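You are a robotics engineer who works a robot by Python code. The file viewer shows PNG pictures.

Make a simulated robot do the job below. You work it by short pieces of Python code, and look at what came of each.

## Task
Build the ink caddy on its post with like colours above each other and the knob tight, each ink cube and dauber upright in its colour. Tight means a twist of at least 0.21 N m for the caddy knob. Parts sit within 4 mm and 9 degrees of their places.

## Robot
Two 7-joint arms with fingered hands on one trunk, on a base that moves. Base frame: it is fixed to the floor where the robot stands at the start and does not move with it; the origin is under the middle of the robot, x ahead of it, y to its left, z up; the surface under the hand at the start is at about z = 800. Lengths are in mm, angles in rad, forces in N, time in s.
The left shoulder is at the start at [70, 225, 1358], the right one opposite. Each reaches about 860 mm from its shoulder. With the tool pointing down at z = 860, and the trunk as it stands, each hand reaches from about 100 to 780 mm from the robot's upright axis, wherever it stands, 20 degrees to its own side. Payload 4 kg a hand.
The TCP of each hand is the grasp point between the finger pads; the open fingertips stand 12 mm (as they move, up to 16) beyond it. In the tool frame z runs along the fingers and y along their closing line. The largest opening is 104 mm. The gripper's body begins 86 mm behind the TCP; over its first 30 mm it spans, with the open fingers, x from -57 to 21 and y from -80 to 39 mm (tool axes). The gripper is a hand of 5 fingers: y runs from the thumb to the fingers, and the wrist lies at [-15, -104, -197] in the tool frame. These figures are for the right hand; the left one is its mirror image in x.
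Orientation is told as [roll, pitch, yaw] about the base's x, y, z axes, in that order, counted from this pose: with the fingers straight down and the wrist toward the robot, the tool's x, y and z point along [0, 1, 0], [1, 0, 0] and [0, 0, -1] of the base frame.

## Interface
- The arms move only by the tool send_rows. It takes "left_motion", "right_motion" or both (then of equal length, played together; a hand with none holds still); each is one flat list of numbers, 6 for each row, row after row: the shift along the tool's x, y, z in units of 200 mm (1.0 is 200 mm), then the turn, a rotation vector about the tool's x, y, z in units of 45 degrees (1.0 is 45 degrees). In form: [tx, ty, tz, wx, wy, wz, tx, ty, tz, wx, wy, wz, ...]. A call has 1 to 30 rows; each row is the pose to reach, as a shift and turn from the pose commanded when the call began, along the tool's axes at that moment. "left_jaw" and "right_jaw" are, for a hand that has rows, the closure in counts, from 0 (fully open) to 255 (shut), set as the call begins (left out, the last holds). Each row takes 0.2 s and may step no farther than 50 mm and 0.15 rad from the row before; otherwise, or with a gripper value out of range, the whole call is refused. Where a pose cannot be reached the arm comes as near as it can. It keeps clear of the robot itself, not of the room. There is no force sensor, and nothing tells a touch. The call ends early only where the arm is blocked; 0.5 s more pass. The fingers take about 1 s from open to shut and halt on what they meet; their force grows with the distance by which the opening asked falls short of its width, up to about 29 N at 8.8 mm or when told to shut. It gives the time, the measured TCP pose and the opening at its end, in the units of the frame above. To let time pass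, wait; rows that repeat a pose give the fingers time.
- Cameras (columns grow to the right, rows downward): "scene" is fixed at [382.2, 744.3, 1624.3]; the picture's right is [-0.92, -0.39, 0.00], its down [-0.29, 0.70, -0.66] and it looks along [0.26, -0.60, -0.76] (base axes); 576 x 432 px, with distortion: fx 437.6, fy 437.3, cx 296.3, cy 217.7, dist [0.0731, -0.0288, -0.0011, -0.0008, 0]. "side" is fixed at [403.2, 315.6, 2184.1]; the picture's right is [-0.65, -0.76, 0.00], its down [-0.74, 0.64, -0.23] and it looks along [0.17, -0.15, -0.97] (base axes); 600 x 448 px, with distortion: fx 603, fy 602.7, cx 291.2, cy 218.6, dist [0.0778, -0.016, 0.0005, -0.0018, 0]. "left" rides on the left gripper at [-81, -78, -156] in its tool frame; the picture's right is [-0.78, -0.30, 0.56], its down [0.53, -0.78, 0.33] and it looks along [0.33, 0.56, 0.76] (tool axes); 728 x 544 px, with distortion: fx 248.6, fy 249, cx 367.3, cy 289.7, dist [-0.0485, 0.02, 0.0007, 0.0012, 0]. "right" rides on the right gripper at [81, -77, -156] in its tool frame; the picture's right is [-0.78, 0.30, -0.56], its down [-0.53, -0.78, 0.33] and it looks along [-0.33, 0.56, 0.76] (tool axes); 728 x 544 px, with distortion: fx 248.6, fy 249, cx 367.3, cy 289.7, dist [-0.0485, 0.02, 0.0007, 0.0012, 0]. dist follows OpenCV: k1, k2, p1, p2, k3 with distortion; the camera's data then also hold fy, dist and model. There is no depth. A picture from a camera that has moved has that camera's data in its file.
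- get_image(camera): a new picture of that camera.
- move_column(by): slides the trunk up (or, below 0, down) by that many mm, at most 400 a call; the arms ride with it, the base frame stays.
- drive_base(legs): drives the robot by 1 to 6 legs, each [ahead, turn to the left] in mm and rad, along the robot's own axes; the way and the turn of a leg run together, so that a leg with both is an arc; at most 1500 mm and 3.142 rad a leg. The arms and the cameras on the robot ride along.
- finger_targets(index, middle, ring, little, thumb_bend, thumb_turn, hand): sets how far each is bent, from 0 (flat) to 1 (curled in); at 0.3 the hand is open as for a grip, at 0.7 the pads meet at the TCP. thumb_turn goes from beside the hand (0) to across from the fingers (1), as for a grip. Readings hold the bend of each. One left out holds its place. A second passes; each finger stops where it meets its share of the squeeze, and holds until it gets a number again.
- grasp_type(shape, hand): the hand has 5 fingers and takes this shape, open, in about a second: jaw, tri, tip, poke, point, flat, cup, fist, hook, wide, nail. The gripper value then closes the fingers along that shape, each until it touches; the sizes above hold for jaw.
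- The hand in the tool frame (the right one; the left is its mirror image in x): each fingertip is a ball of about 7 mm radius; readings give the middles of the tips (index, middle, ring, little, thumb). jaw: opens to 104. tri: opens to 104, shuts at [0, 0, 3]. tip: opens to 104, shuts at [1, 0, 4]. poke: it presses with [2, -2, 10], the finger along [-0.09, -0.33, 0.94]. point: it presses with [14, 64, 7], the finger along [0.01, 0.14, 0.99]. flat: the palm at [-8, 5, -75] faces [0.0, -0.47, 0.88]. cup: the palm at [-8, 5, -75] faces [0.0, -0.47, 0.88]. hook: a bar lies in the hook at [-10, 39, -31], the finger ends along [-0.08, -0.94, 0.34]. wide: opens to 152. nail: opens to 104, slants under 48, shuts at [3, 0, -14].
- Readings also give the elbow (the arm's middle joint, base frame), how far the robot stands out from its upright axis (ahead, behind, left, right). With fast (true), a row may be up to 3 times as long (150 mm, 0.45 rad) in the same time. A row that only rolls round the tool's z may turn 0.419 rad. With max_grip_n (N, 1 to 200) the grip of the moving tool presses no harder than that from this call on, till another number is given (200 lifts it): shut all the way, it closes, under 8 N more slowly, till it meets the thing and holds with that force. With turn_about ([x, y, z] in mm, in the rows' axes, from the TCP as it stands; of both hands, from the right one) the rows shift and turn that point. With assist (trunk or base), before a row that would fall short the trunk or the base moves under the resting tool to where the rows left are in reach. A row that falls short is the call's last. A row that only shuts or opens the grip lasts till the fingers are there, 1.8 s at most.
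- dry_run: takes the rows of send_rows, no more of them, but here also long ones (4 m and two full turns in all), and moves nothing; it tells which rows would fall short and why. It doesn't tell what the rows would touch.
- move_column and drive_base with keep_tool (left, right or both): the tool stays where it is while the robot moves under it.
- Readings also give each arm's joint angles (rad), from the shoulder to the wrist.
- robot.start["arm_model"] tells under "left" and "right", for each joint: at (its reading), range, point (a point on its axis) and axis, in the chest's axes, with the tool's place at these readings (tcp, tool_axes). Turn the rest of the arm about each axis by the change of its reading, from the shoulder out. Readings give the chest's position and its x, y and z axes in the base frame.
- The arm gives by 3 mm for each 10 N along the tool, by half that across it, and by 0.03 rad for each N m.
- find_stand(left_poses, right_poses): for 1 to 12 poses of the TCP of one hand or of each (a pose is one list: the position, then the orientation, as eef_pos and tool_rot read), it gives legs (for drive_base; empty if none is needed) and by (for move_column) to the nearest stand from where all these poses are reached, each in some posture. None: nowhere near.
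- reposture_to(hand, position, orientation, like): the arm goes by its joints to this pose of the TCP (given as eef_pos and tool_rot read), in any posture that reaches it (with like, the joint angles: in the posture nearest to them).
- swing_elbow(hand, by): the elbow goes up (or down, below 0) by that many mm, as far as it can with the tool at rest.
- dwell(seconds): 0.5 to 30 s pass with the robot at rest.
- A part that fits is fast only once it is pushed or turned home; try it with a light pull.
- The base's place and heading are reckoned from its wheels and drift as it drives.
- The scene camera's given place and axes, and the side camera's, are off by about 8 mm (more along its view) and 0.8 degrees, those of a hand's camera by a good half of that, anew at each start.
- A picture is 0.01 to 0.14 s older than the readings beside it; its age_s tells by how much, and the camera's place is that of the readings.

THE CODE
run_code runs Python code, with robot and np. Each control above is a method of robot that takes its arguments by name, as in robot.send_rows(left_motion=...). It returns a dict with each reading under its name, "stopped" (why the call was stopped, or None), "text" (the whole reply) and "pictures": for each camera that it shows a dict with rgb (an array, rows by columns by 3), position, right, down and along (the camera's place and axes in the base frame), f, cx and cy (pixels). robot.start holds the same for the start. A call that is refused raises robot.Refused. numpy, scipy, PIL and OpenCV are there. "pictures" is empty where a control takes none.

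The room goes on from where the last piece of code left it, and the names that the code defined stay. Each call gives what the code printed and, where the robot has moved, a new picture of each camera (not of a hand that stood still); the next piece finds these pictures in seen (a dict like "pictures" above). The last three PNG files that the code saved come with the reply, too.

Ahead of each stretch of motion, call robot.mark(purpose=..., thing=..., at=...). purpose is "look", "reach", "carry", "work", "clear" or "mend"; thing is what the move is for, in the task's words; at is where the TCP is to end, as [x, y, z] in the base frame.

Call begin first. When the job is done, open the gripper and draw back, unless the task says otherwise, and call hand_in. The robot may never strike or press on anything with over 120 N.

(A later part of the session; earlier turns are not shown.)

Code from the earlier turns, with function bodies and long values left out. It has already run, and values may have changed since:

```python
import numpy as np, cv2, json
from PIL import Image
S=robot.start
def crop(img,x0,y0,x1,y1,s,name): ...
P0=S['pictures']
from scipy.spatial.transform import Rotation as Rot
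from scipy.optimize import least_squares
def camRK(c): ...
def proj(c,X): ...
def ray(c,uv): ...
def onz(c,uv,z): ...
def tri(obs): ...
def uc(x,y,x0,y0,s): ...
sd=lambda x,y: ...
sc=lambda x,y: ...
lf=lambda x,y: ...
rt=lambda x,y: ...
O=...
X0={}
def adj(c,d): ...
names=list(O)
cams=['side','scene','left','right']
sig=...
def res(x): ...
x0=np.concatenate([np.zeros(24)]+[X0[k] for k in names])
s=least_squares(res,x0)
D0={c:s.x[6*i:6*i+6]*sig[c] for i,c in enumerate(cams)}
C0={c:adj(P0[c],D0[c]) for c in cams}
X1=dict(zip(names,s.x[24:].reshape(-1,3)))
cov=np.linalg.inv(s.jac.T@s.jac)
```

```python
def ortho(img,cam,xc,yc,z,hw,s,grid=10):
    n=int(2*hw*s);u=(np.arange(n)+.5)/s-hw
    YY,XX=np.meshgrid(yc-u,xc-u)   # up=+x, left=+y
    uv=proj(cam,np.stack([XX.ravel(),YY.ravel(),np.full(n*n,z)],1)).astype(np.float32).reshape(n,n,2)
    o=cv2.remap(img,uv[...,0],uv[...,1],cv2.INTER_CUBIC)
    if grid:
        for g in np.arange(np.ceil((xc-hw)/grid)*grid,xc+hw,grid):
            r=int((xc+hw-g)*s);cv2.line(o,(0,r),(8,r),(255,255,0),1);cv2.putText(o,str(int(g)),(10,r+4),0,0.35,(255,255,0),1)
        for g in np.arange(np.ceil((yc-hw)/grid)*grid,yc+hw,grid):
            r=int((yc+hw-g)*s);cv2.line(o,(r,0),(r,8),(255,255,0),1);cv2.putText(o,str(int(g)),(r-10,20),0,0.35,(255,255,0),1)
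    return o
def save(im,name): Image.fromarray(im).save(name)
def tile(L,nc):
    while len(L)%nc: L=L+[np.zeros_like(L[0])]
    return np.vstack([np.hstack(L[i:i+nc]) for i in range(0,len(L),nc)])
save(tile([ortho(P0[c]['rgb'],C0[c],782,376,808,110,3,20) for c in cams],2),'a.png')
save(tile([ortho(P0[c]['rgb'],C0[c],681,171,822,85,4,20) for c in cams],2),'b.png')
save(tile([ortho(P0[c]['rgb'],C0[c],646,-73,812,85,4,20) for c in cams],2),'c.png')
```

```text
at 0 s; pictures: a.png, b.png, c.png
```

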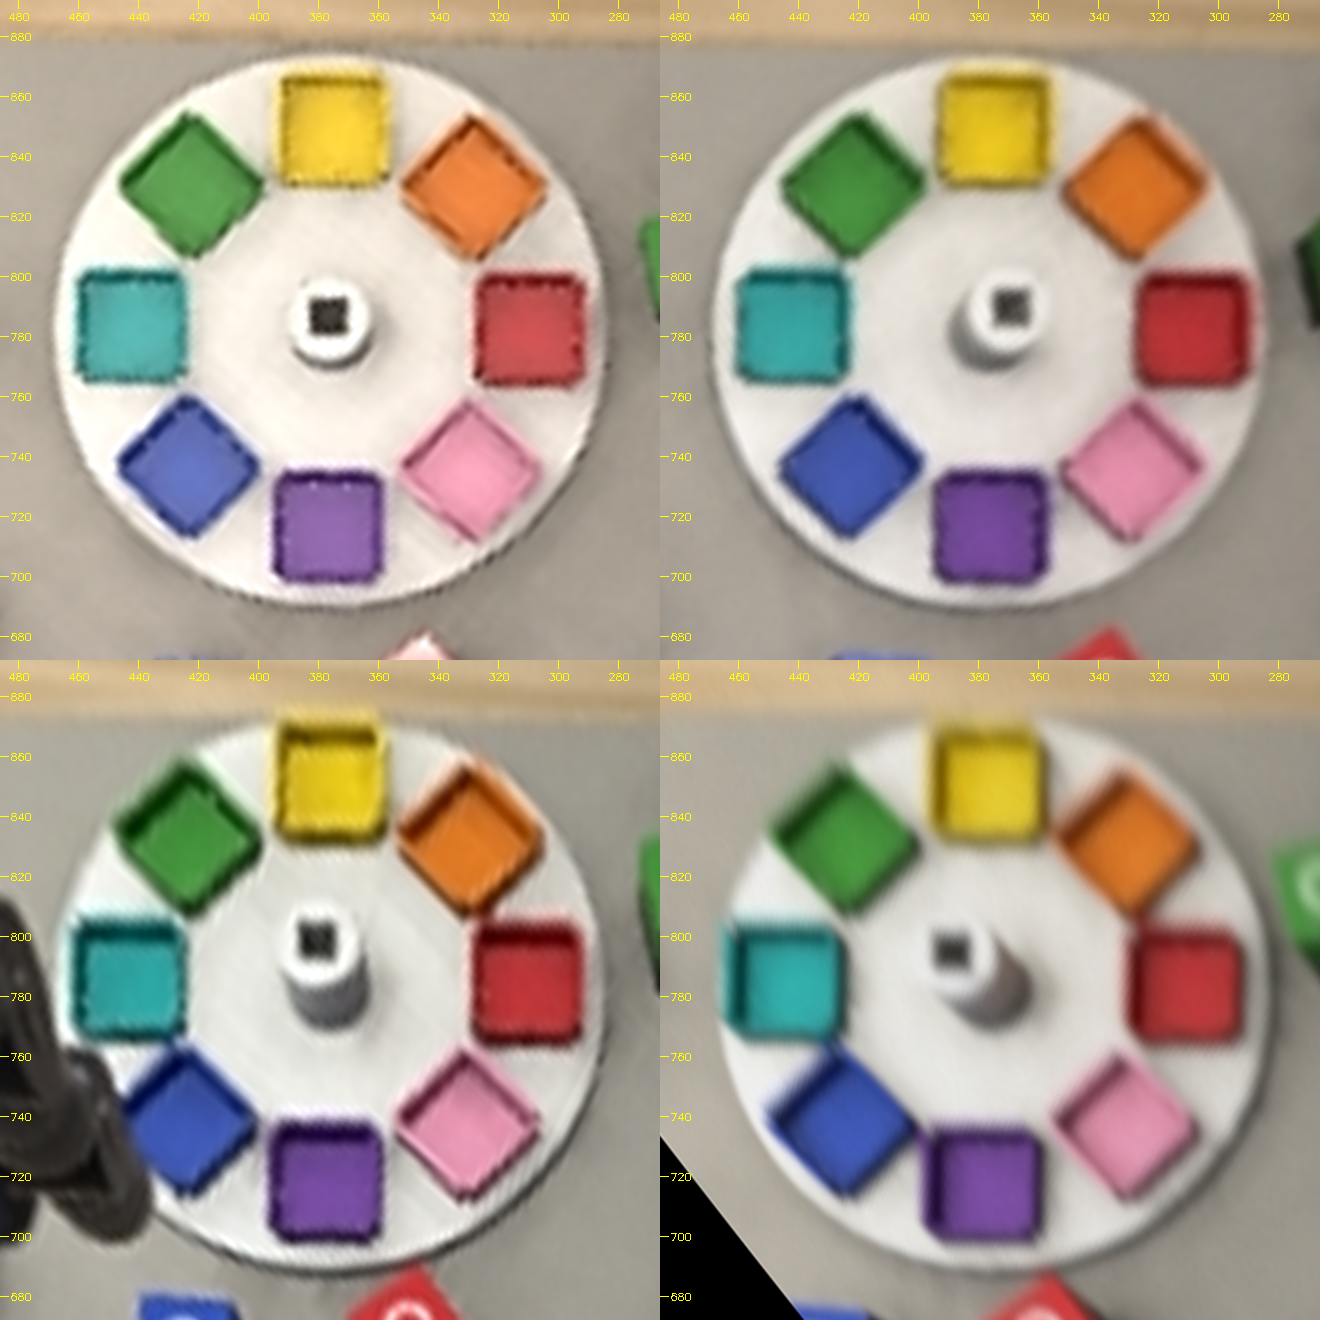

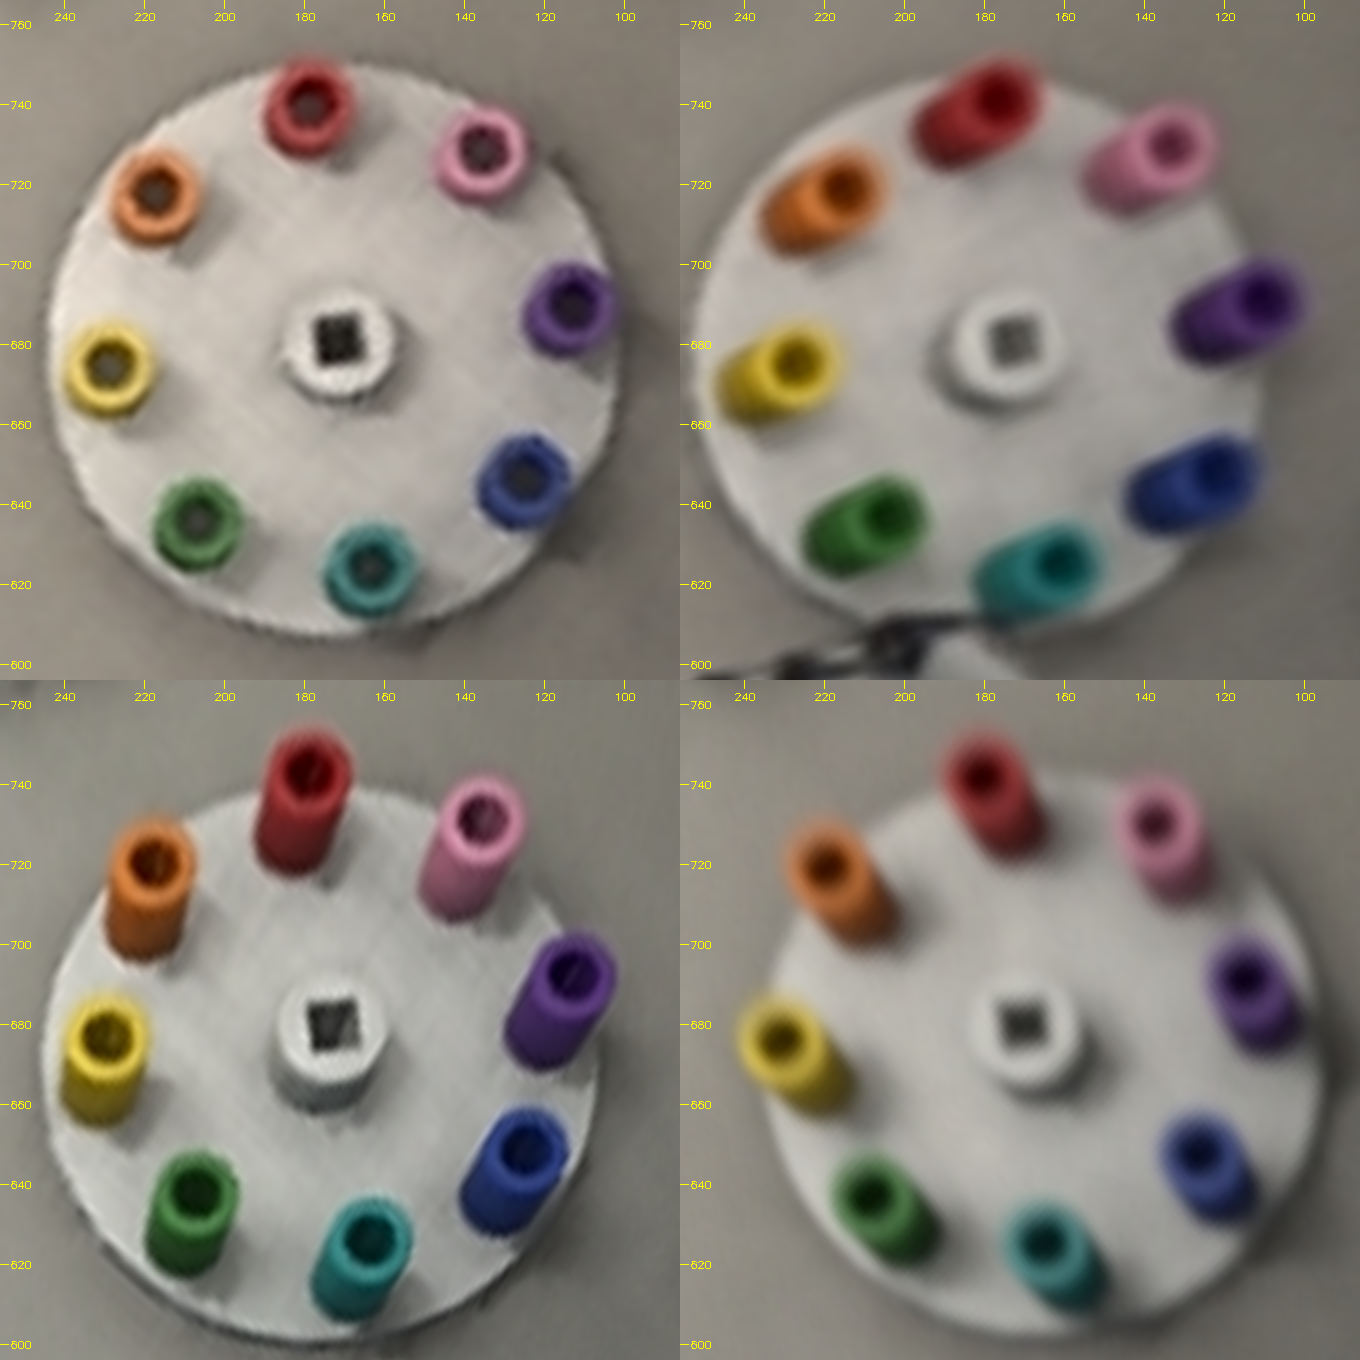

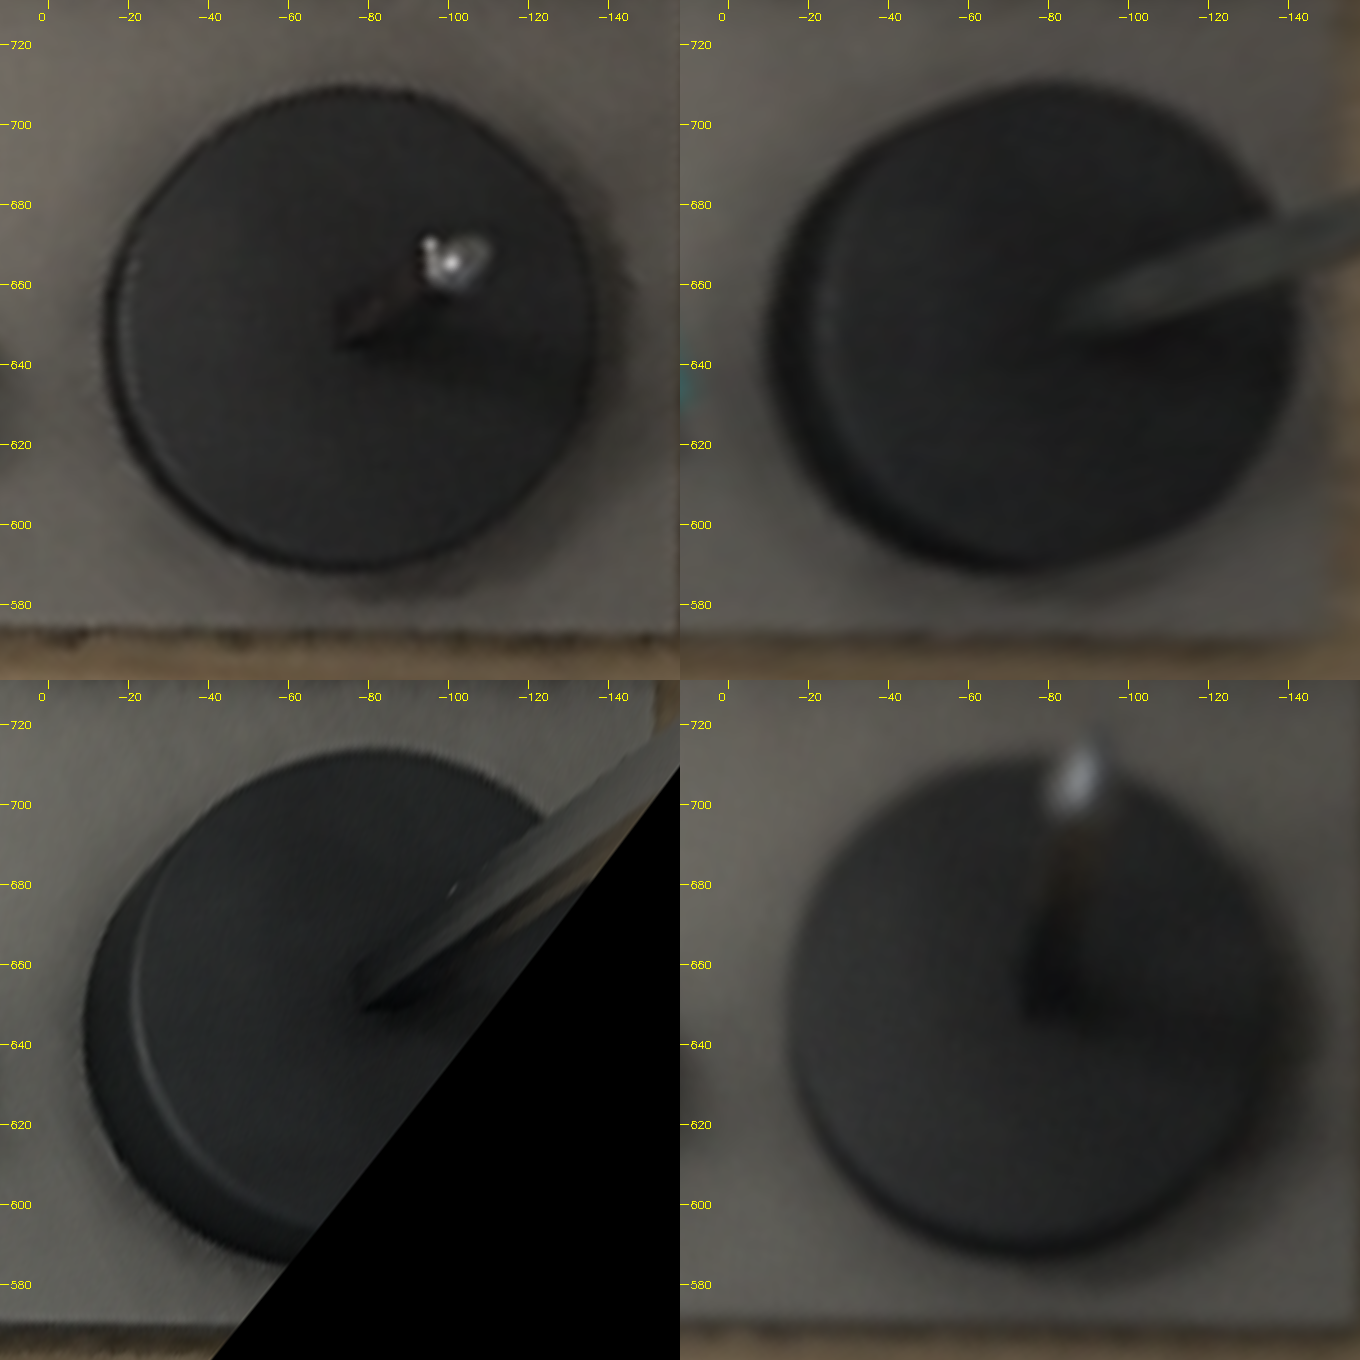

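```python
print('counter corners (scene)',onz(C0['scene'],[(250,98),(408,137),(285,431),(0,385)],798))
print('side',onz(C0['side'],[(455,130),(120,447),(418,210),(0,243),(335,0)],798))
print('floor/wall',onz(C0['side'],[(415,222),(540,345)],0), onz(C0['scene'],[(400,291),(460,311)],0))
print('base disc',onz(C0['side'],[(368,385),(450,306),(400,440)],250))
save(tile([ortho(P0[c]['rgb'],C0[c],700,150,800,520,0.65,100) for c in cams],2),'a.png')
L=[]
for k in ['c_red','c_orange','c_yellow','c_green','c_teal','c_blue','c_purple','c_pink']:
    for c in ['side','left']:
        L.append(ortho(P0[c]['rgb'],C0[c],X1[k][0],X1[k][1],824,32,5,10))
save(tile(L,4),'b.png')
L=[]
for k,z in [('knob',827),('spacer',846),('d_teal',860)]:
    for c in ['side','scene','left','right']:
        L.append(ortho(P0[c]['rgb'],C0[c],X1[k][0],X1[k][1],z,42,4,10))
save(tile(L,4),'c.png')
```

```text
counter corners (scene) [[1026.33 -339.52  798.  ]
 [ 498.18 -333.44  798.  ]
 [ 503.61  547.87  798.  ]
 [1029.3   675.18  798.  ]]
side [[ 563.82 -328.02  798.  ]
 [ 508.2   714.76  798.  ]
 [ 475.59 -125.09  798.  ]
 [1040.59  659.2   798.  ]
 [1014.2  -338.04  798.  ]]
floor/wall [[ 489.54 -341.02    0.  ]
 [-110.65 -369.4     0.  ]] [[ 391.4  -335.74    0.  ]
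 [ 144.13 -337.48    0.  ]]
base disc [[ 199.23  194.29  250.  ]
 [ 210.54 -163.37  250.  ]
 [  21.84  226.62  250.  ]]
at 0 s; pictures: a.png, b.png, c.png
```

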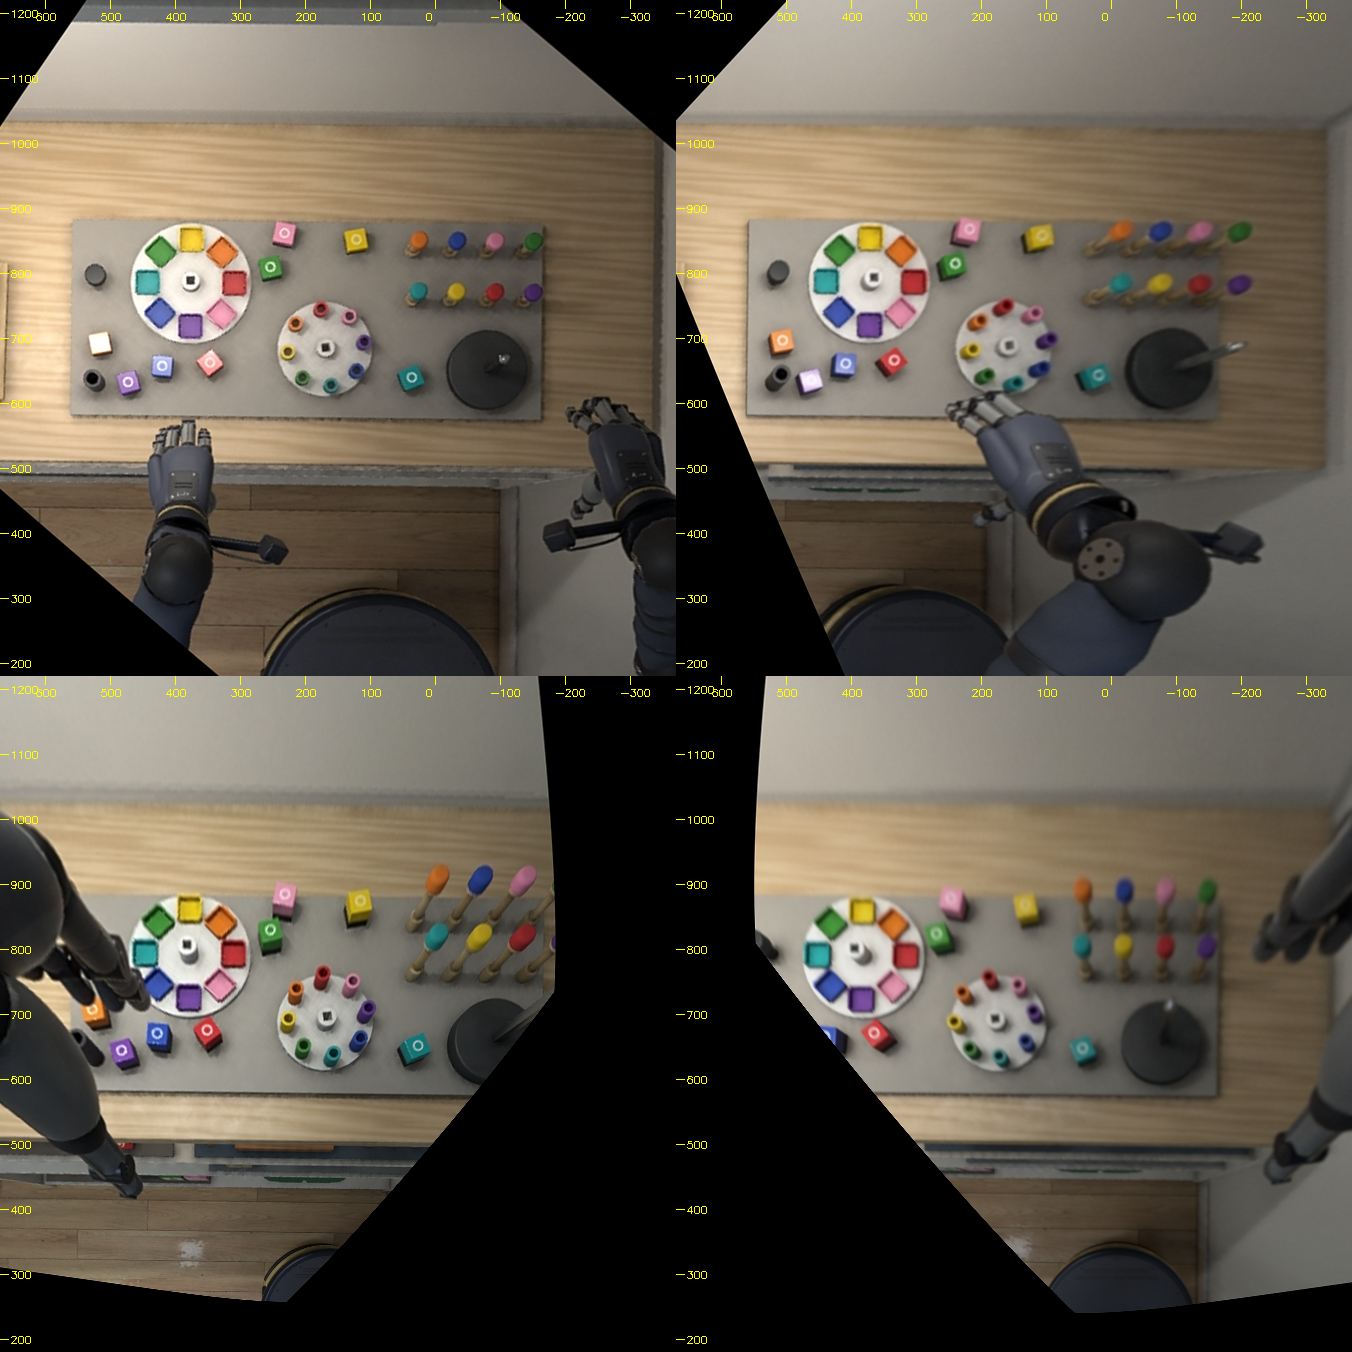

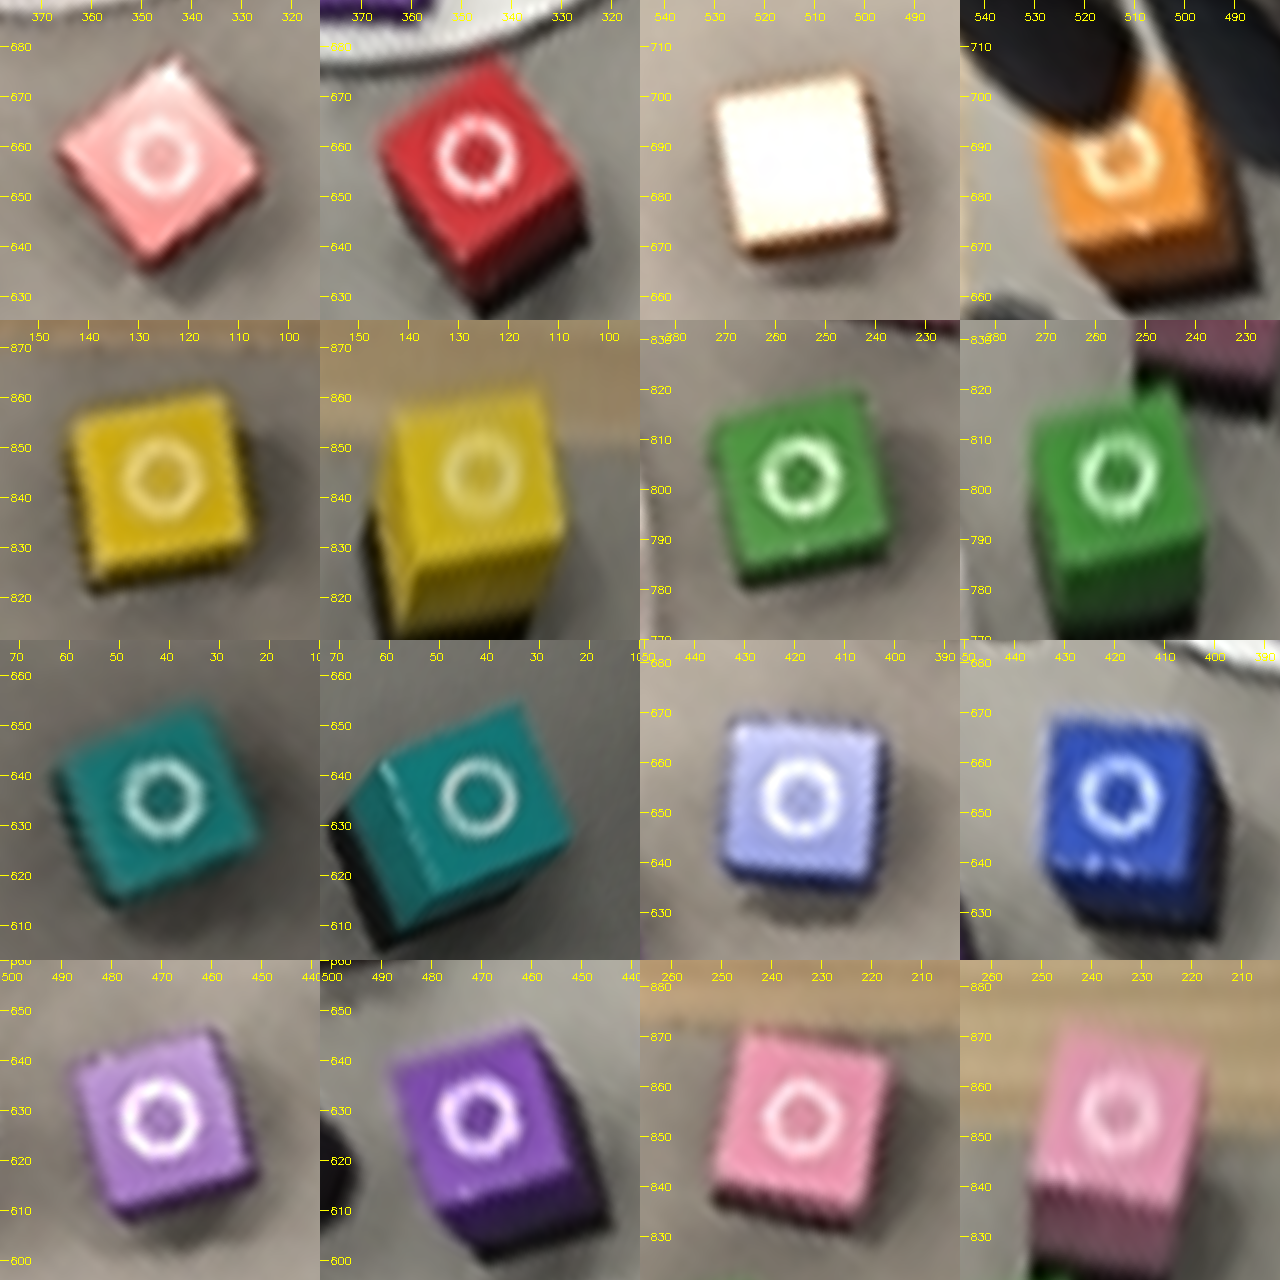

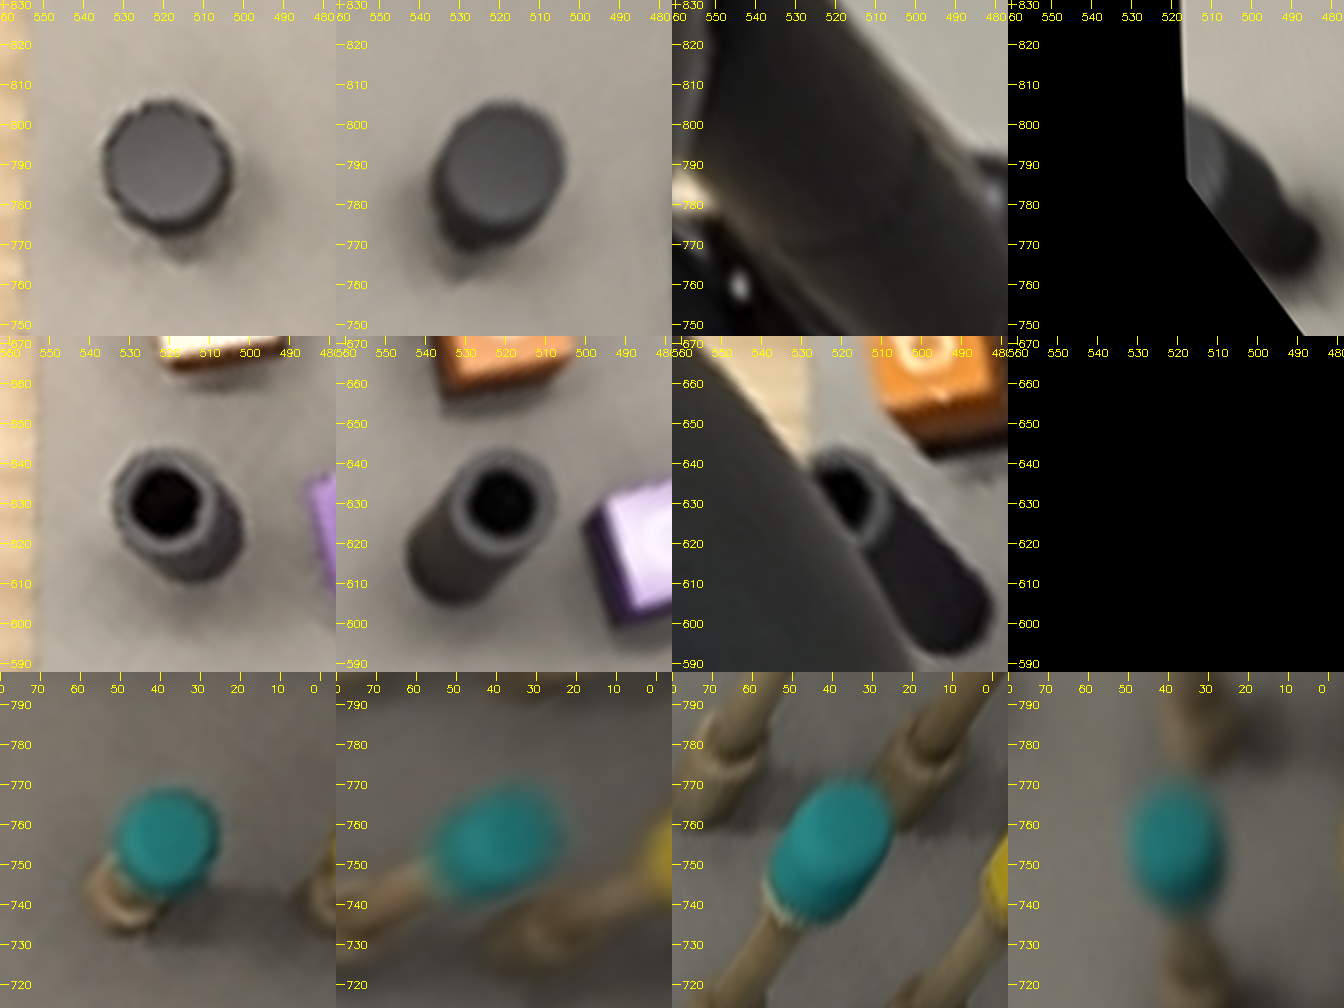

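```python
AM=S['arm_model']
R0=np.array([[0,1,0],[1,0,0],[0,0,-1.]]).T
def rpy2R(r): return Rot.from_euler('xyz',r).as_matrix()@R0
def R2rpy(R): return Rot.from_matrix(R@R0.T).as_euler('xyz')
def rodr(a,t):
    K=np.array([[0,-a[2],a[1]],[a[2],0,-a[0]],[-a[1],a[0],0]]);return np.eye(3)+np.sin(t)*K+(1-np.cos(t))*K@K
AMn={h:dict(at=np.array(m['at']),pt=np.array(m['point']),ax=np.array(m['axis'])/np.linalg.norm(m['axis'],axis=1)[:,None],rg=np.array(m['range']),tcp=np.array(m['tcp']),R=np.array(m['tool_axes']).T) for h,m in AM.items()}
def fk(h,q,full=False):
    m=AMn[h];R=np.eye(3);t=np.zeros(3);pts=[];axs=[]
    for i in range(7):
        pts.append(R@m['pt'][i]+t);axs.append(R@m['ax'][i])
        Ri=rodr(m['ax'][i],q[i]-m['at'][i]);t=t+R@(m['pt'][i]-Ri@m['pt'][i]);R=R@Ri
    if full: return R@m['tcp']+t,R@m['R'],np.array(pts),np.array(axs)
    return R@m['tcp']+t,R@m['R']
def ik(h,p,R,q0,it=80,center=0.02):
    m=AMn[h];q=np.array(q0,float);mid=m['rg'].mean(1);hw=(m['rg'][:,1]-m['rg'][:,0])/2
    for k in range(it):
        P,RR,pts,axs=fk(h,q,True)
        e=np.r_[(p-P)/300,Rot.from_matrix(R@RR.T).as_rotvec()]
        J=np.vstack([np.cross(axs,P-pts).T/300,axs.T])
        Ji=J.T@np.linalg.inv(J@J.T+1e-3*np.eye(6))
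        u=(q-mid)/hw;g=-u**7/hw*center*10*(k<it-15)
        dq=Ji@e+(np.eye(7)-Ji@J)@g
        dq*=min(1,0.3/(np.abs(dq).max()+1e-9))
        q=np.clip(q+dq,m['rg'][:,0]+.02,m['rg'][:,1]-.02)
    P,RR=fk(h,q)
    return q,np.linalg.norm(P-p)+300*Rot.from_matrix(R@RR.T).magnitude()
qL=np.array(S['left_joint angles']);qR=np.array(S['right_joint angles'])
print(fk('left',qL,True)[2],fk('right',qR,True)[2])
tg={'post815':(649,-75,835),'post960':(649,-75,980),'pk_far':(696,-122,835),'pk_near':(583,-75,835),'hubL':(782,376,818),'knob':(789,519,820),'dgreen':(830,-131,855),'pink':(853,234,815),'spacer':(630,520,835),'hubS':(681,171,815)}
for ch in [(190,0,1358),(190,0,1258)]:
    print(ch)
    for k,p in tg.items():
        out=''
        for yaw in range(-135,91,15):
            q,e=ik('left',np.array(p)-ch,rpy2R([0,0,np.radians(yaw)]),qL,it=45)
            out+=('%5d'%yaw if e<2 else '    .')
        print('%8s'%k,out)
```

```text
[[  69.8   154.8     0.1 ]
 [  69.8   224.8     0.1 ]
 [  69.07  292.77  -71.93]
 [  87.3   452.6  -238.8 ]
 [ 182.32  435.66 -208.21]
 [ 362.27  373.08 -117.93]
 [ 395.36  373.07 -161.93]] [[  69.8  -155.2     0.1 ]
 [  69.8  -225.2     0.  ]
 [ 114.3  -229.5   -88.3 ]
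 [ 234.2  -230.85 -286.79]
 [ 291.06 -188.23 -214.66]
 [ 376.39 -106.83  -39.96]
 [ 409.43 -106.92  -83.91]]
(190, 0, 1358)
 post815  -135 -120 -105  -90  -75  -60  -45  -30  -15    0   15   30   45   60    .    .
 post960  -135 -120 -105  -90  -75  -60  -45  -30  -15    0   15   30   45    .    .    .
  pk_far     .    . -105  -90  -75  -60  -45  -30  -15    0   15   30    .    .    .    .
 pk_near  -135 -120 -105  -90  -75  -60  -45  -30  -15    0   15   30   45   60    .    .
    hubL     .    .    .    .    .  -60  -45  -30  -15    0   15   30   45   60   75   90
    knob     .    .    .    .    .    .    .    .    .    0   15   30   45   60   75    .
  dgreen     .    .    .    .    .    .    .    .    .    .    .    .    .    .    .    .
    pink     .    .    .    .    .    .  -45  -30  -15    0   15   30   45   60    .    .
  spacer     .    .    .    .  -75  -60  -45  -30  -15    0   15   30   45   60   75   90
    hubS  -135 -120 -105  -90  -75  -60  -45  -30  -15    0   15   30   45   60   75   90
(190, 0, 1258)
 post815  -135 -120 -105  -90  -75  -60  -45  -30  -15    0   15   30   45   60    .    .
 post960  -135 -120 -105  -90  -75  -60  -45  -30  -15    0    .    .    .    .    .    .
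  pk_far  -135 -120 -105  -90  -75  -60  -45  -30  -15    0   15   30   45    .    .    .
 pk_near  -135 -120 -105  -90  -75  -60  -45  -30  -15    0   15   30   45    .    .    .
    hubL     .    .    .  -90  -75  -60  -45  -30  -15    0   15   30   45   60   75   90
    knob     .    .    .    .    .    .    .  -30  -15    0   15   30   45   60   75   90
  dgreen     .    .    .    .    .  -60  -45  -30  -15    0    .    .    .    .    .    .
    pink     .    .    .    .  -75  -60  -45  -30  -15    0   15   30   45   60   75   90
  spacer  -135 -120 -105  -90  -75  -60  -45  -30  -15    0   15   30   45   60   75   90
    hubS  -135 -120 -105  -90  -75  -60  -45  -30  -15    0   15   30   45   60   75   90
at 0 s; pictures: none, as the robot has not moved
```

```python
def ik_elbow(h,p,R,q0,ey):
    m=AMn[h]
    def f(q):
        P,RR,pts,_=fk(h,q,True)
        return np.r_[P-p,300*Rot.from_matrix(R@RR.T).as_rotvec(),0.3*(pts[3][1]-ey),0.2*(q-q0)]
    s=least_squares(f,np.clip(q0,m['rg'][:,0]+.05,m['rg'][:,1]-.05),bounds=(m['rg'][:,0]+.04,m['rg'][:,1]-.04))
    return s.x,np.linalg.norm(s.fun[:6])
for tcp,rpy in [((260,-205,-400),(0,-0.8,0)),((260,-205,-380),(0,-0.7,0.1)),((270,-200,-380),(0,-0.6,0.1))]:
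    q,e=ik_elbow('right',np.array(tcp,float),rpy2R(rpy),np.array([-0.7,0.04,-0.1,2.,0,-.5,0]),-222)
    print(tcp,rpy,q,e)
    for t in np.linspace(0,1,6):
        P,RR,pts,_=fk('right',qR+t*(q-qR),True)
        print('   ',P,'elbow',pts[3],'wrist',pts[5],'cam',P+RR@[81,-77,-156])
# counter front: floor line and rack edges
print(onz(C0['side'],[(415,222),(300,305),(175,395)],0))
print(onz(C0['left'],[(640,205+0),(500,330),(330,440)],0), onz(C0['right'],[(277,400),(100,320),(0,275)],0))
crop(P0['side']['rgb'],100,150,460,448,3.5,'a.png')
crop(P0['scene']['rgb'],260,0,576,432,3,'b.png')
```

```text
(260, -205, -400) (0, -0.8, 0) [-1.1  -0.01 -0.01  2.16 -0.    0.39 -0.01] 0.0002215313334670721
    [ 480.62  -92.2  -237.33] elbow [ 234.2  -230.85 -286.79] wrist [ 376.39 -106.83  -39.96] cam [403.86 -10.94 -81.35]
    [ 486.45  -77.3  -307.48] elbow [ 138.7  -228.99 -323.33] wrist [ 359.98 -127.93 -130.07] cam [ 383.71  -25.32 -153.96]
    [ 466.74  -84.43 -364.71] elbow [  36.46 -227.19 -328.92] wrist [ 314.71 -149.99 -214.3 ] cam [ 341.07  -45.81 -224.91]
    [ 420.91 -113.7  -404.32] elbow [ -62.74 -225.43 -302.89] wrist [ 242.79 -172.82 -282.63] cam [ 275.92  -70.1  -286.42]
    [ 349.93 -157.86 -418.83] elbow [-149.3  -223.71 -247.61] wrist [ 150.08 -196.21 -325.97] cam [ 191.46  -96.53 -329.65]
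    [ 260. -205. -400.] elbow [-214.8 -222.  -168.3] wrist [  45.74 -219.96 -337.54] cam [  94.45 -124.   -346.55]
(260, -205, -380) (0, -0.7, 0.1) [-1.11 -0.03  0.08  2.29 -0.8   0.24  0.81] 6.4063041768866
    [ 480.62  -92.2  -237.33] elbow [ 234.2  -230.85 -286.79] wrist [ 376.39 -106.83  -39.96] cam [403.86 -10.94 -81.35]
    [ 496.8  -111.79 -295.97] elbow [ 137.86 -228.04 -323.52] wrist [ 356.   -133.45 -123.52] cam [ 404.39  -39.17 -144.27]
    [ 481.14 -155.98 -343.35] elbow [  34.68 -225.3  -328.74] wrist [ 309.79 -160.7  -199.64] cam [ 372.79  -73.4  -208.19]
    [ 432.74 -199.95 -372.98] elbow [ -65.28 -222.62 -301.75] wrist [ 240.54 -188.13 -259.18] cam [ 307.89 -103.82 -263.44]
    [ 359.44 -219.85 -383.93] elbow [-152.14 -219.97 -245.01] wrist [ 154.59 -215.34 -294.2 ] cam [ 214.2  -125.57 -301.2 ]
    [ 265.64 -205.53 -382.74] elbow [-217.24 -217.34 -163.95] wrist [  61.25 -241.93 -299.48] cam [  98.66 -141.54 -313.1 ]
(270, -200, -380) (0, -0.6, 0.1) [-1.1  -0.01  0.04  2.38  1.37 -0.14 -1.38] 0.005732704353328527
    [ 480.62  -92.2  -237.33] elbow [ 234.2  -230.85 -286.79] wrist [ 376.39 -106.83  -39.96] cam [403.86 -10.94 -81.35]
    [ 440.48  -44.46 -305.05] elbow [ 138.46 -228.98 -323.38] wrist [ 352.36 -133.02 -119.51] cam [ 335.05  -29.62 -145.4 ]
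    [ 394.81  -15.09 -335.39] elbow [  35.92 -227.17 -328.86] wrist [ 305.3  -159.34 -189.73] cam [ 268.68  -58.03 -197.27]
    [ 360.65  -26.73 -343.02] elbow [ -63.53 -225.42 -302.54] wrist [ 238.73 -185.33 -242.94] cam [ 208.57  -81.69 -239.68]
    [ 329.78  -91.19 -354.45] elbow [-150.22 -223.71 -246.79] wrist [ 159.08 -210.56 -272.93] cam [ 157.41 -102.6  -270.88]
    [ 270. -200. -380.] elbow [-215.63 -222.   -166.88] wrist [  74.91 -234.61 -276.2 ] cam [ 111.04 -134.54 -294.72]
[[ 489.54 -341.02    0.  ]
 [ 532.7   180.07    0.  ]
 [ 579.11  706.12    0.  ]]
[[ 852.7  -416.06    0.  ]
 [ 677.44  273.01    0.  ]
 [ 563.9  1325.53    0.  ]] [[ 511.2  -335.12    0.  ]
 [ 514.43  411.5     0.  ]
 [ 527.33  696.12    0.  ]]
at 0 s; pictures: a.png, b.png
```

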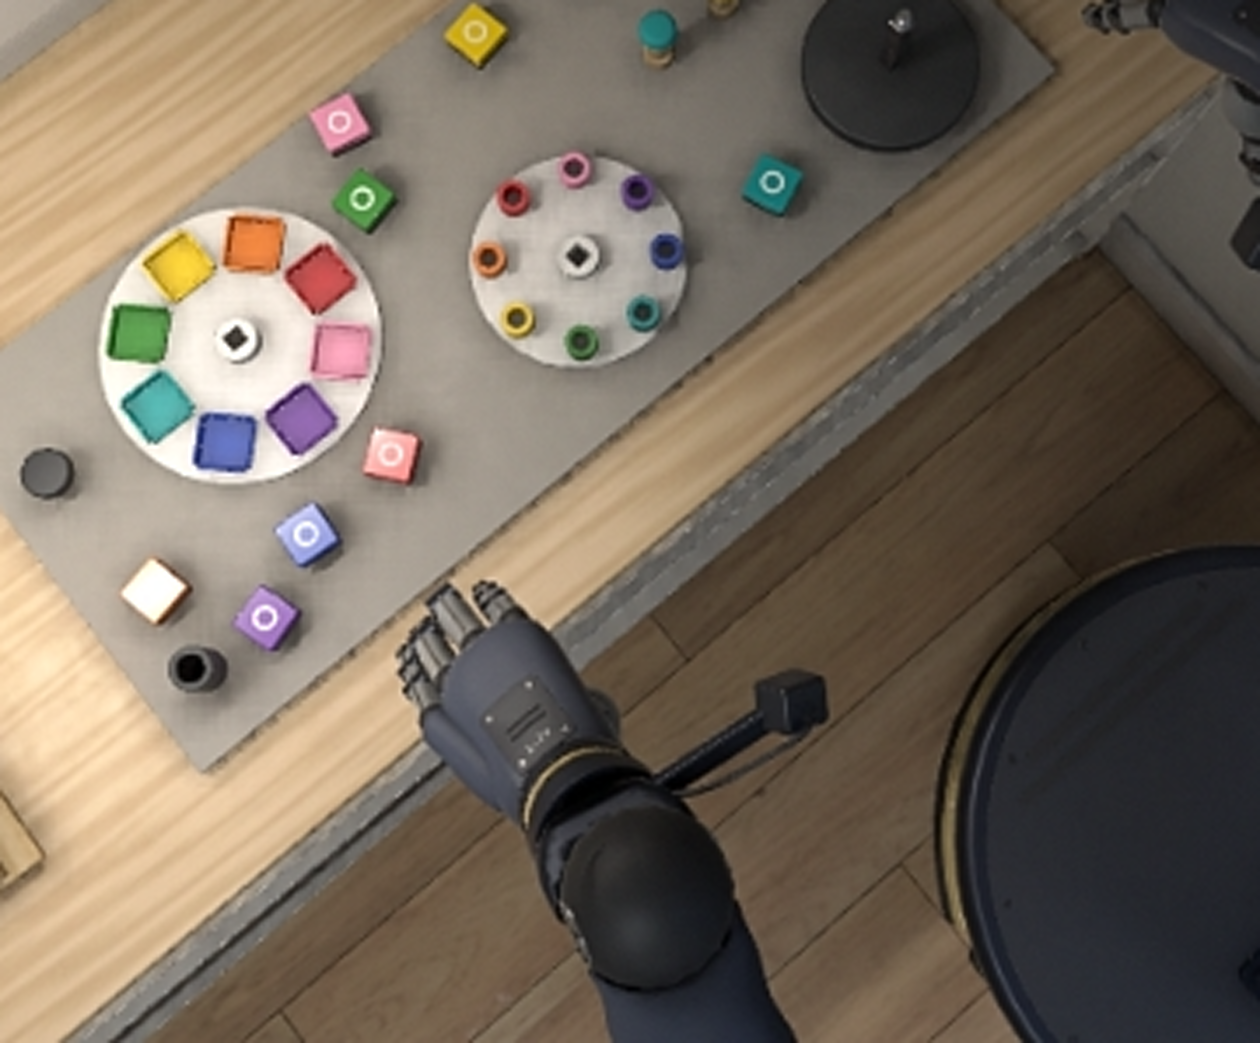

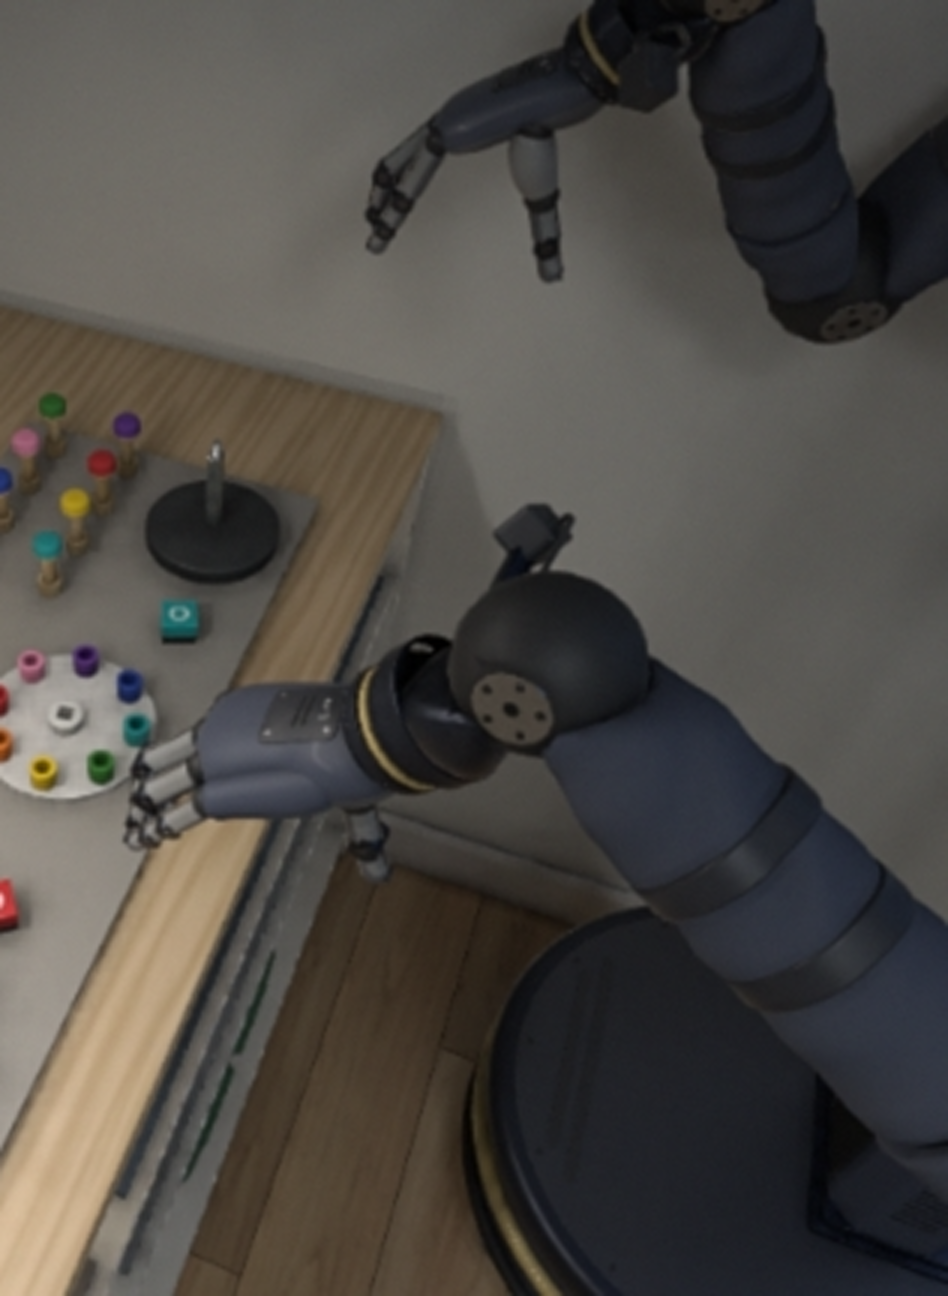

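```python
q,e=ik_elbow('right',np.array([265,-205,-430.]),rpy2R((0,-0.8,0)),np.array([-0.9,0.0,0,2.,0,.4,0]),-222)
print(q,e)
for t in np.linspace(0,1,6):
    P,RR,pts,_=fk('right',qR+t*(q-qR),True);print('   ',P,'elbow',pts[3])
LOG=[]
def show(r,h='left'):
    print('t',r['time_s'],'stopped',r['stopped'],'pos',r[h+'_eef_pos'],'rot',r[h+'_tool_rot'],'gap',r[h+'_finger_gap'],'q',r[h+'_joint angles'],'elbow',r[h+'_elbow'],'chest',r['chest position'])
robot.mark(purpose='clear',thing='right arm, out of the way of the post',at=[265,-205,928])
r=robot.reposture_to(hand='right',position=[265,-205,928.5],orientation=[0,-0.8,0],like=[float(v) for v in q])
print(r['text'])
```

```text
[-1.03 -0.01 -0.01  2.04 -0.    0.43 -0.01] 2.410027520367834e-05
    [ 480.62  -92.2  -237.33] elbow [ 234.2  -230.85 -286.79]
    [ 492.71  -77.36 -308.92] elbow [ 143.17 -228.99 -322.34]
    [ 477.67  -84.13 -370.97] elbow [  45.57 -227.19 -329.71]
    [ 433.72 -112.78 -417.79] elbow [ -50.06 -225.43 -308.12]
    [ 360.97 -156.77 -440.71] elbow [-135.27 -223.71 -259.34]
    [ 265. -205. -430.] elbow [-202.49 -222.   -187.55]
time_s: 3.7
left_eef_pos: [466.6, 358.8, 1042.5]
left_tool_rot: [0.001, 0.0, 0.0]
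left_finger_gap: 103.9
left_shape: jaw
left_bend: [0.3, 0.3, 0.3, 0.3, 0.3, 0.97]
left_fingertips: [[-5.9, 57.7, 2.7], [11.1, 58.6, 4.3], [28.0, 60.2, 0.5], [42.9, 56.9, -19.3], [-0.3, -59.2, 1.6]]
left_joint angles: [-0.01, 0.756, 0.098, 2.117, 0.656, -1.398, 0.305]
left_elbow: [88.2, 451.9, 1122.2]
right_eef_pos: [264.8, -205.1, 929.0]
right_tool_rot: [-0.004, -0.801, 0.005]
right_finger_gap: 103.9
right_shape: jaw
right_bend: [0.3, 0.3, 0.3, 0.3, 0.3, 0.97]
right_fingertips: [[5.1, 58.1, 2.5], [-11.2, 59.0, 3.6], [-27.9, 59.7, 0.1], [-42.9, 57.1, -18.7], [0.2, -60.5, 2.2]]
right_joint angles: [-1.031, -0.005, -0.012, 2.049, 0.009, 0.428, -0.026]
right_elbow: [-202.0, -221.9, 1170.3]
trunk travel left (down, up): [-853.0, 87.0]
robot x, y, heading: [3.4, 0.5, 0.001]
stands out: [543.0, 270.0, 530.0, 308.0]
chest position: [1.0, -1.1, 1358.7]
chest axes: [[1.0, 0.0, -0.0001], [0.0, 1.0, -0.0001], [0.0001, 0.0001, 1.0]]
at 4 s; pictures: scene, right, side
```

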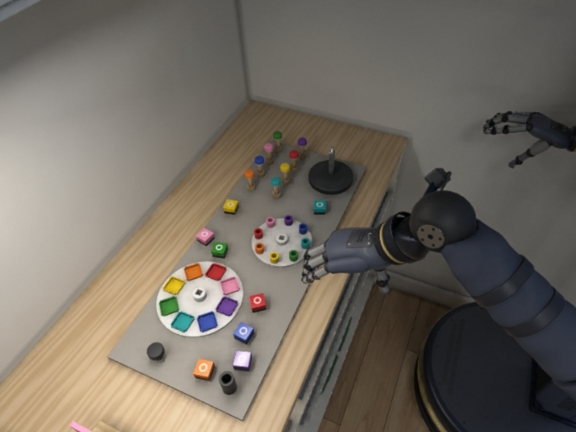

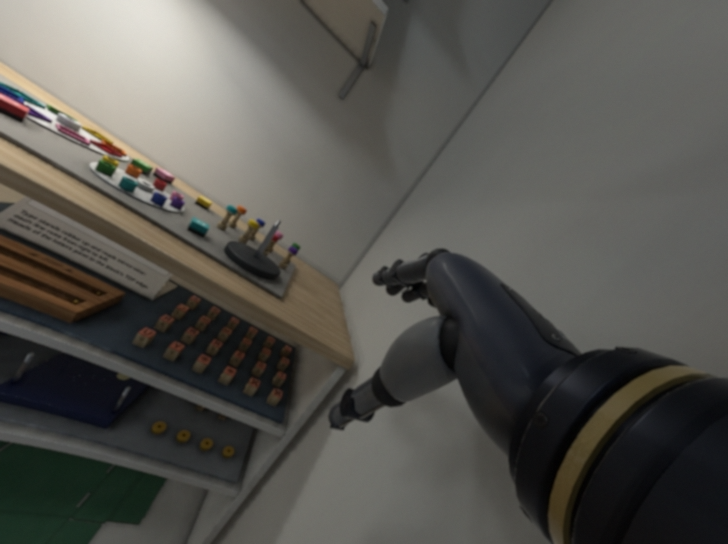

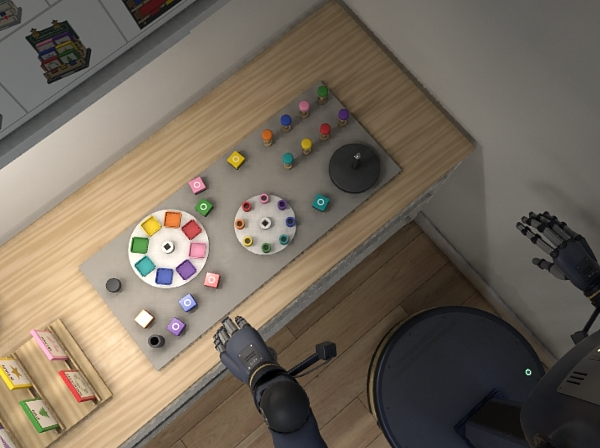

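```python
IM=[]   # stored pictures with the readings beside them
def keep(c,pic,r,tag): IM.append(dict(cam=c,pic=pic,r={k:v for k,v in r.items() if k not in('pictures','text','arm_model')},tag=tag));return len(IM)-1
for c in cams: keep(c,P0[c],S,'start')
keep('right',seen['right'],r,'tucked');keep('scene',seen['scene'],r,'tucked');keep('side',seen['side'],r,'tucked')
def grab(c,tag):
    g=robot.get_image(camera=c); return keep(c,g['pictures'][c],g if 'left_eef_pos' in g else last,tag)
robot.mark(purpose='reach',thing='stand at the counter for the ink caddy',at=[642,359,963])
r=robot.drive_base(legs=[[175,0]]);last=r;show(r);print(r['robot x, y, heading'])
g=robot.get_image(camera='left');print(g.keys())
print(grab('left','driven'),grab('right','driven'))
if not r['stopped']:
    r=robot.move_column(by=-80);last=r;show(r)
    print(grab('left','lowered'),grab('right','lowered'))
print(r['text'])
```

```text
t 5.8 stopped None pos [642.3, 356.5, 1042.4] rot [0.001, -0.001, -0.002] gap 103.9 q [-0.009, 0.756, 0.098, 2.117, 0.656, -1.398, 0.305] elbow [261.5, 450.8, 1122.6] chest [173.0, -1.9, 1357.6]
[171.0, 0.9, -0.007]
dict_keys(['stopped', 'text', 'taken', 'pictures'])
7 8
t 7.3 stopped None pos [642.9, 355.3, 963.2] rot [0.001, -0.001, -0.002] gap 103.9 q [-0.009, 0.757, 0.099, 2.119, 0.658, -1.4, 0.305] elbow [263.9, 452.0, 1041.0] chest [173.8, -0.3, 1278.4]
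9 10
time_s: 7.3
left_eef_pos: [642.9, 355.3, 963.2]
left_tool_rot: [0.001, -0.001, -0.002]
left_finger_gap: 103.9
left_shape: jaw
left_bend: [0.3, 0.3, 0.3, 0.3, 0.3, 0.97]
left_fingertips: [[-5.9, 57.7, 2.7], [11.1, 58.6, 4.3], [28.0, 60.2, 0.5], [42.9, 56.9, -19.3], [-0.3, -59.2, 1.6]]
left_joint angles: [-0.009, 0.757, 0.099, 2.119, 0.658, -1.4, 0.305]
left_elbow: [263.9, 452.0, 1041.0]
right_eef_pos: [436.7, -206.0, 848.1]
right_tool_rot: [-0.001, -0.801, -0.004]
right_finger_gap: 103.9
right_shape: jaw
right_bend: [0.3, 0.3, 0.3, 0.3, 0.3, 0.97]
right_fingertips: [[5.1, 58.1, 2.5], [-11.2, 59.0, 3.6], [-27.9, 59.7, 0.1], [-42.9, 57.1, -18.7], [0.2, -60.5, 2.2]]
right_joint angles: [-1.031, -0.005, -0.016, 2.047, 0.016, 0.431, -0.028]
right_elbow: [-30.0, -223.6, 1091.7]
trunk travel left (down, up): [-773.0, 167.0]
robot x, y, heading: [170.9, 0.9, -0.007]
stands out: [543.0, 270.0, 530.0, 308.0]
chest position: [173.8, -0.3, 1278.4]
chest axes: [[1.0, -0.0042, 0.0001], [0.0042, 1.0, 0.0], [-0.0001, 0.0, 1.0]]
at 7 s; pictures: scene, right, left, side
```

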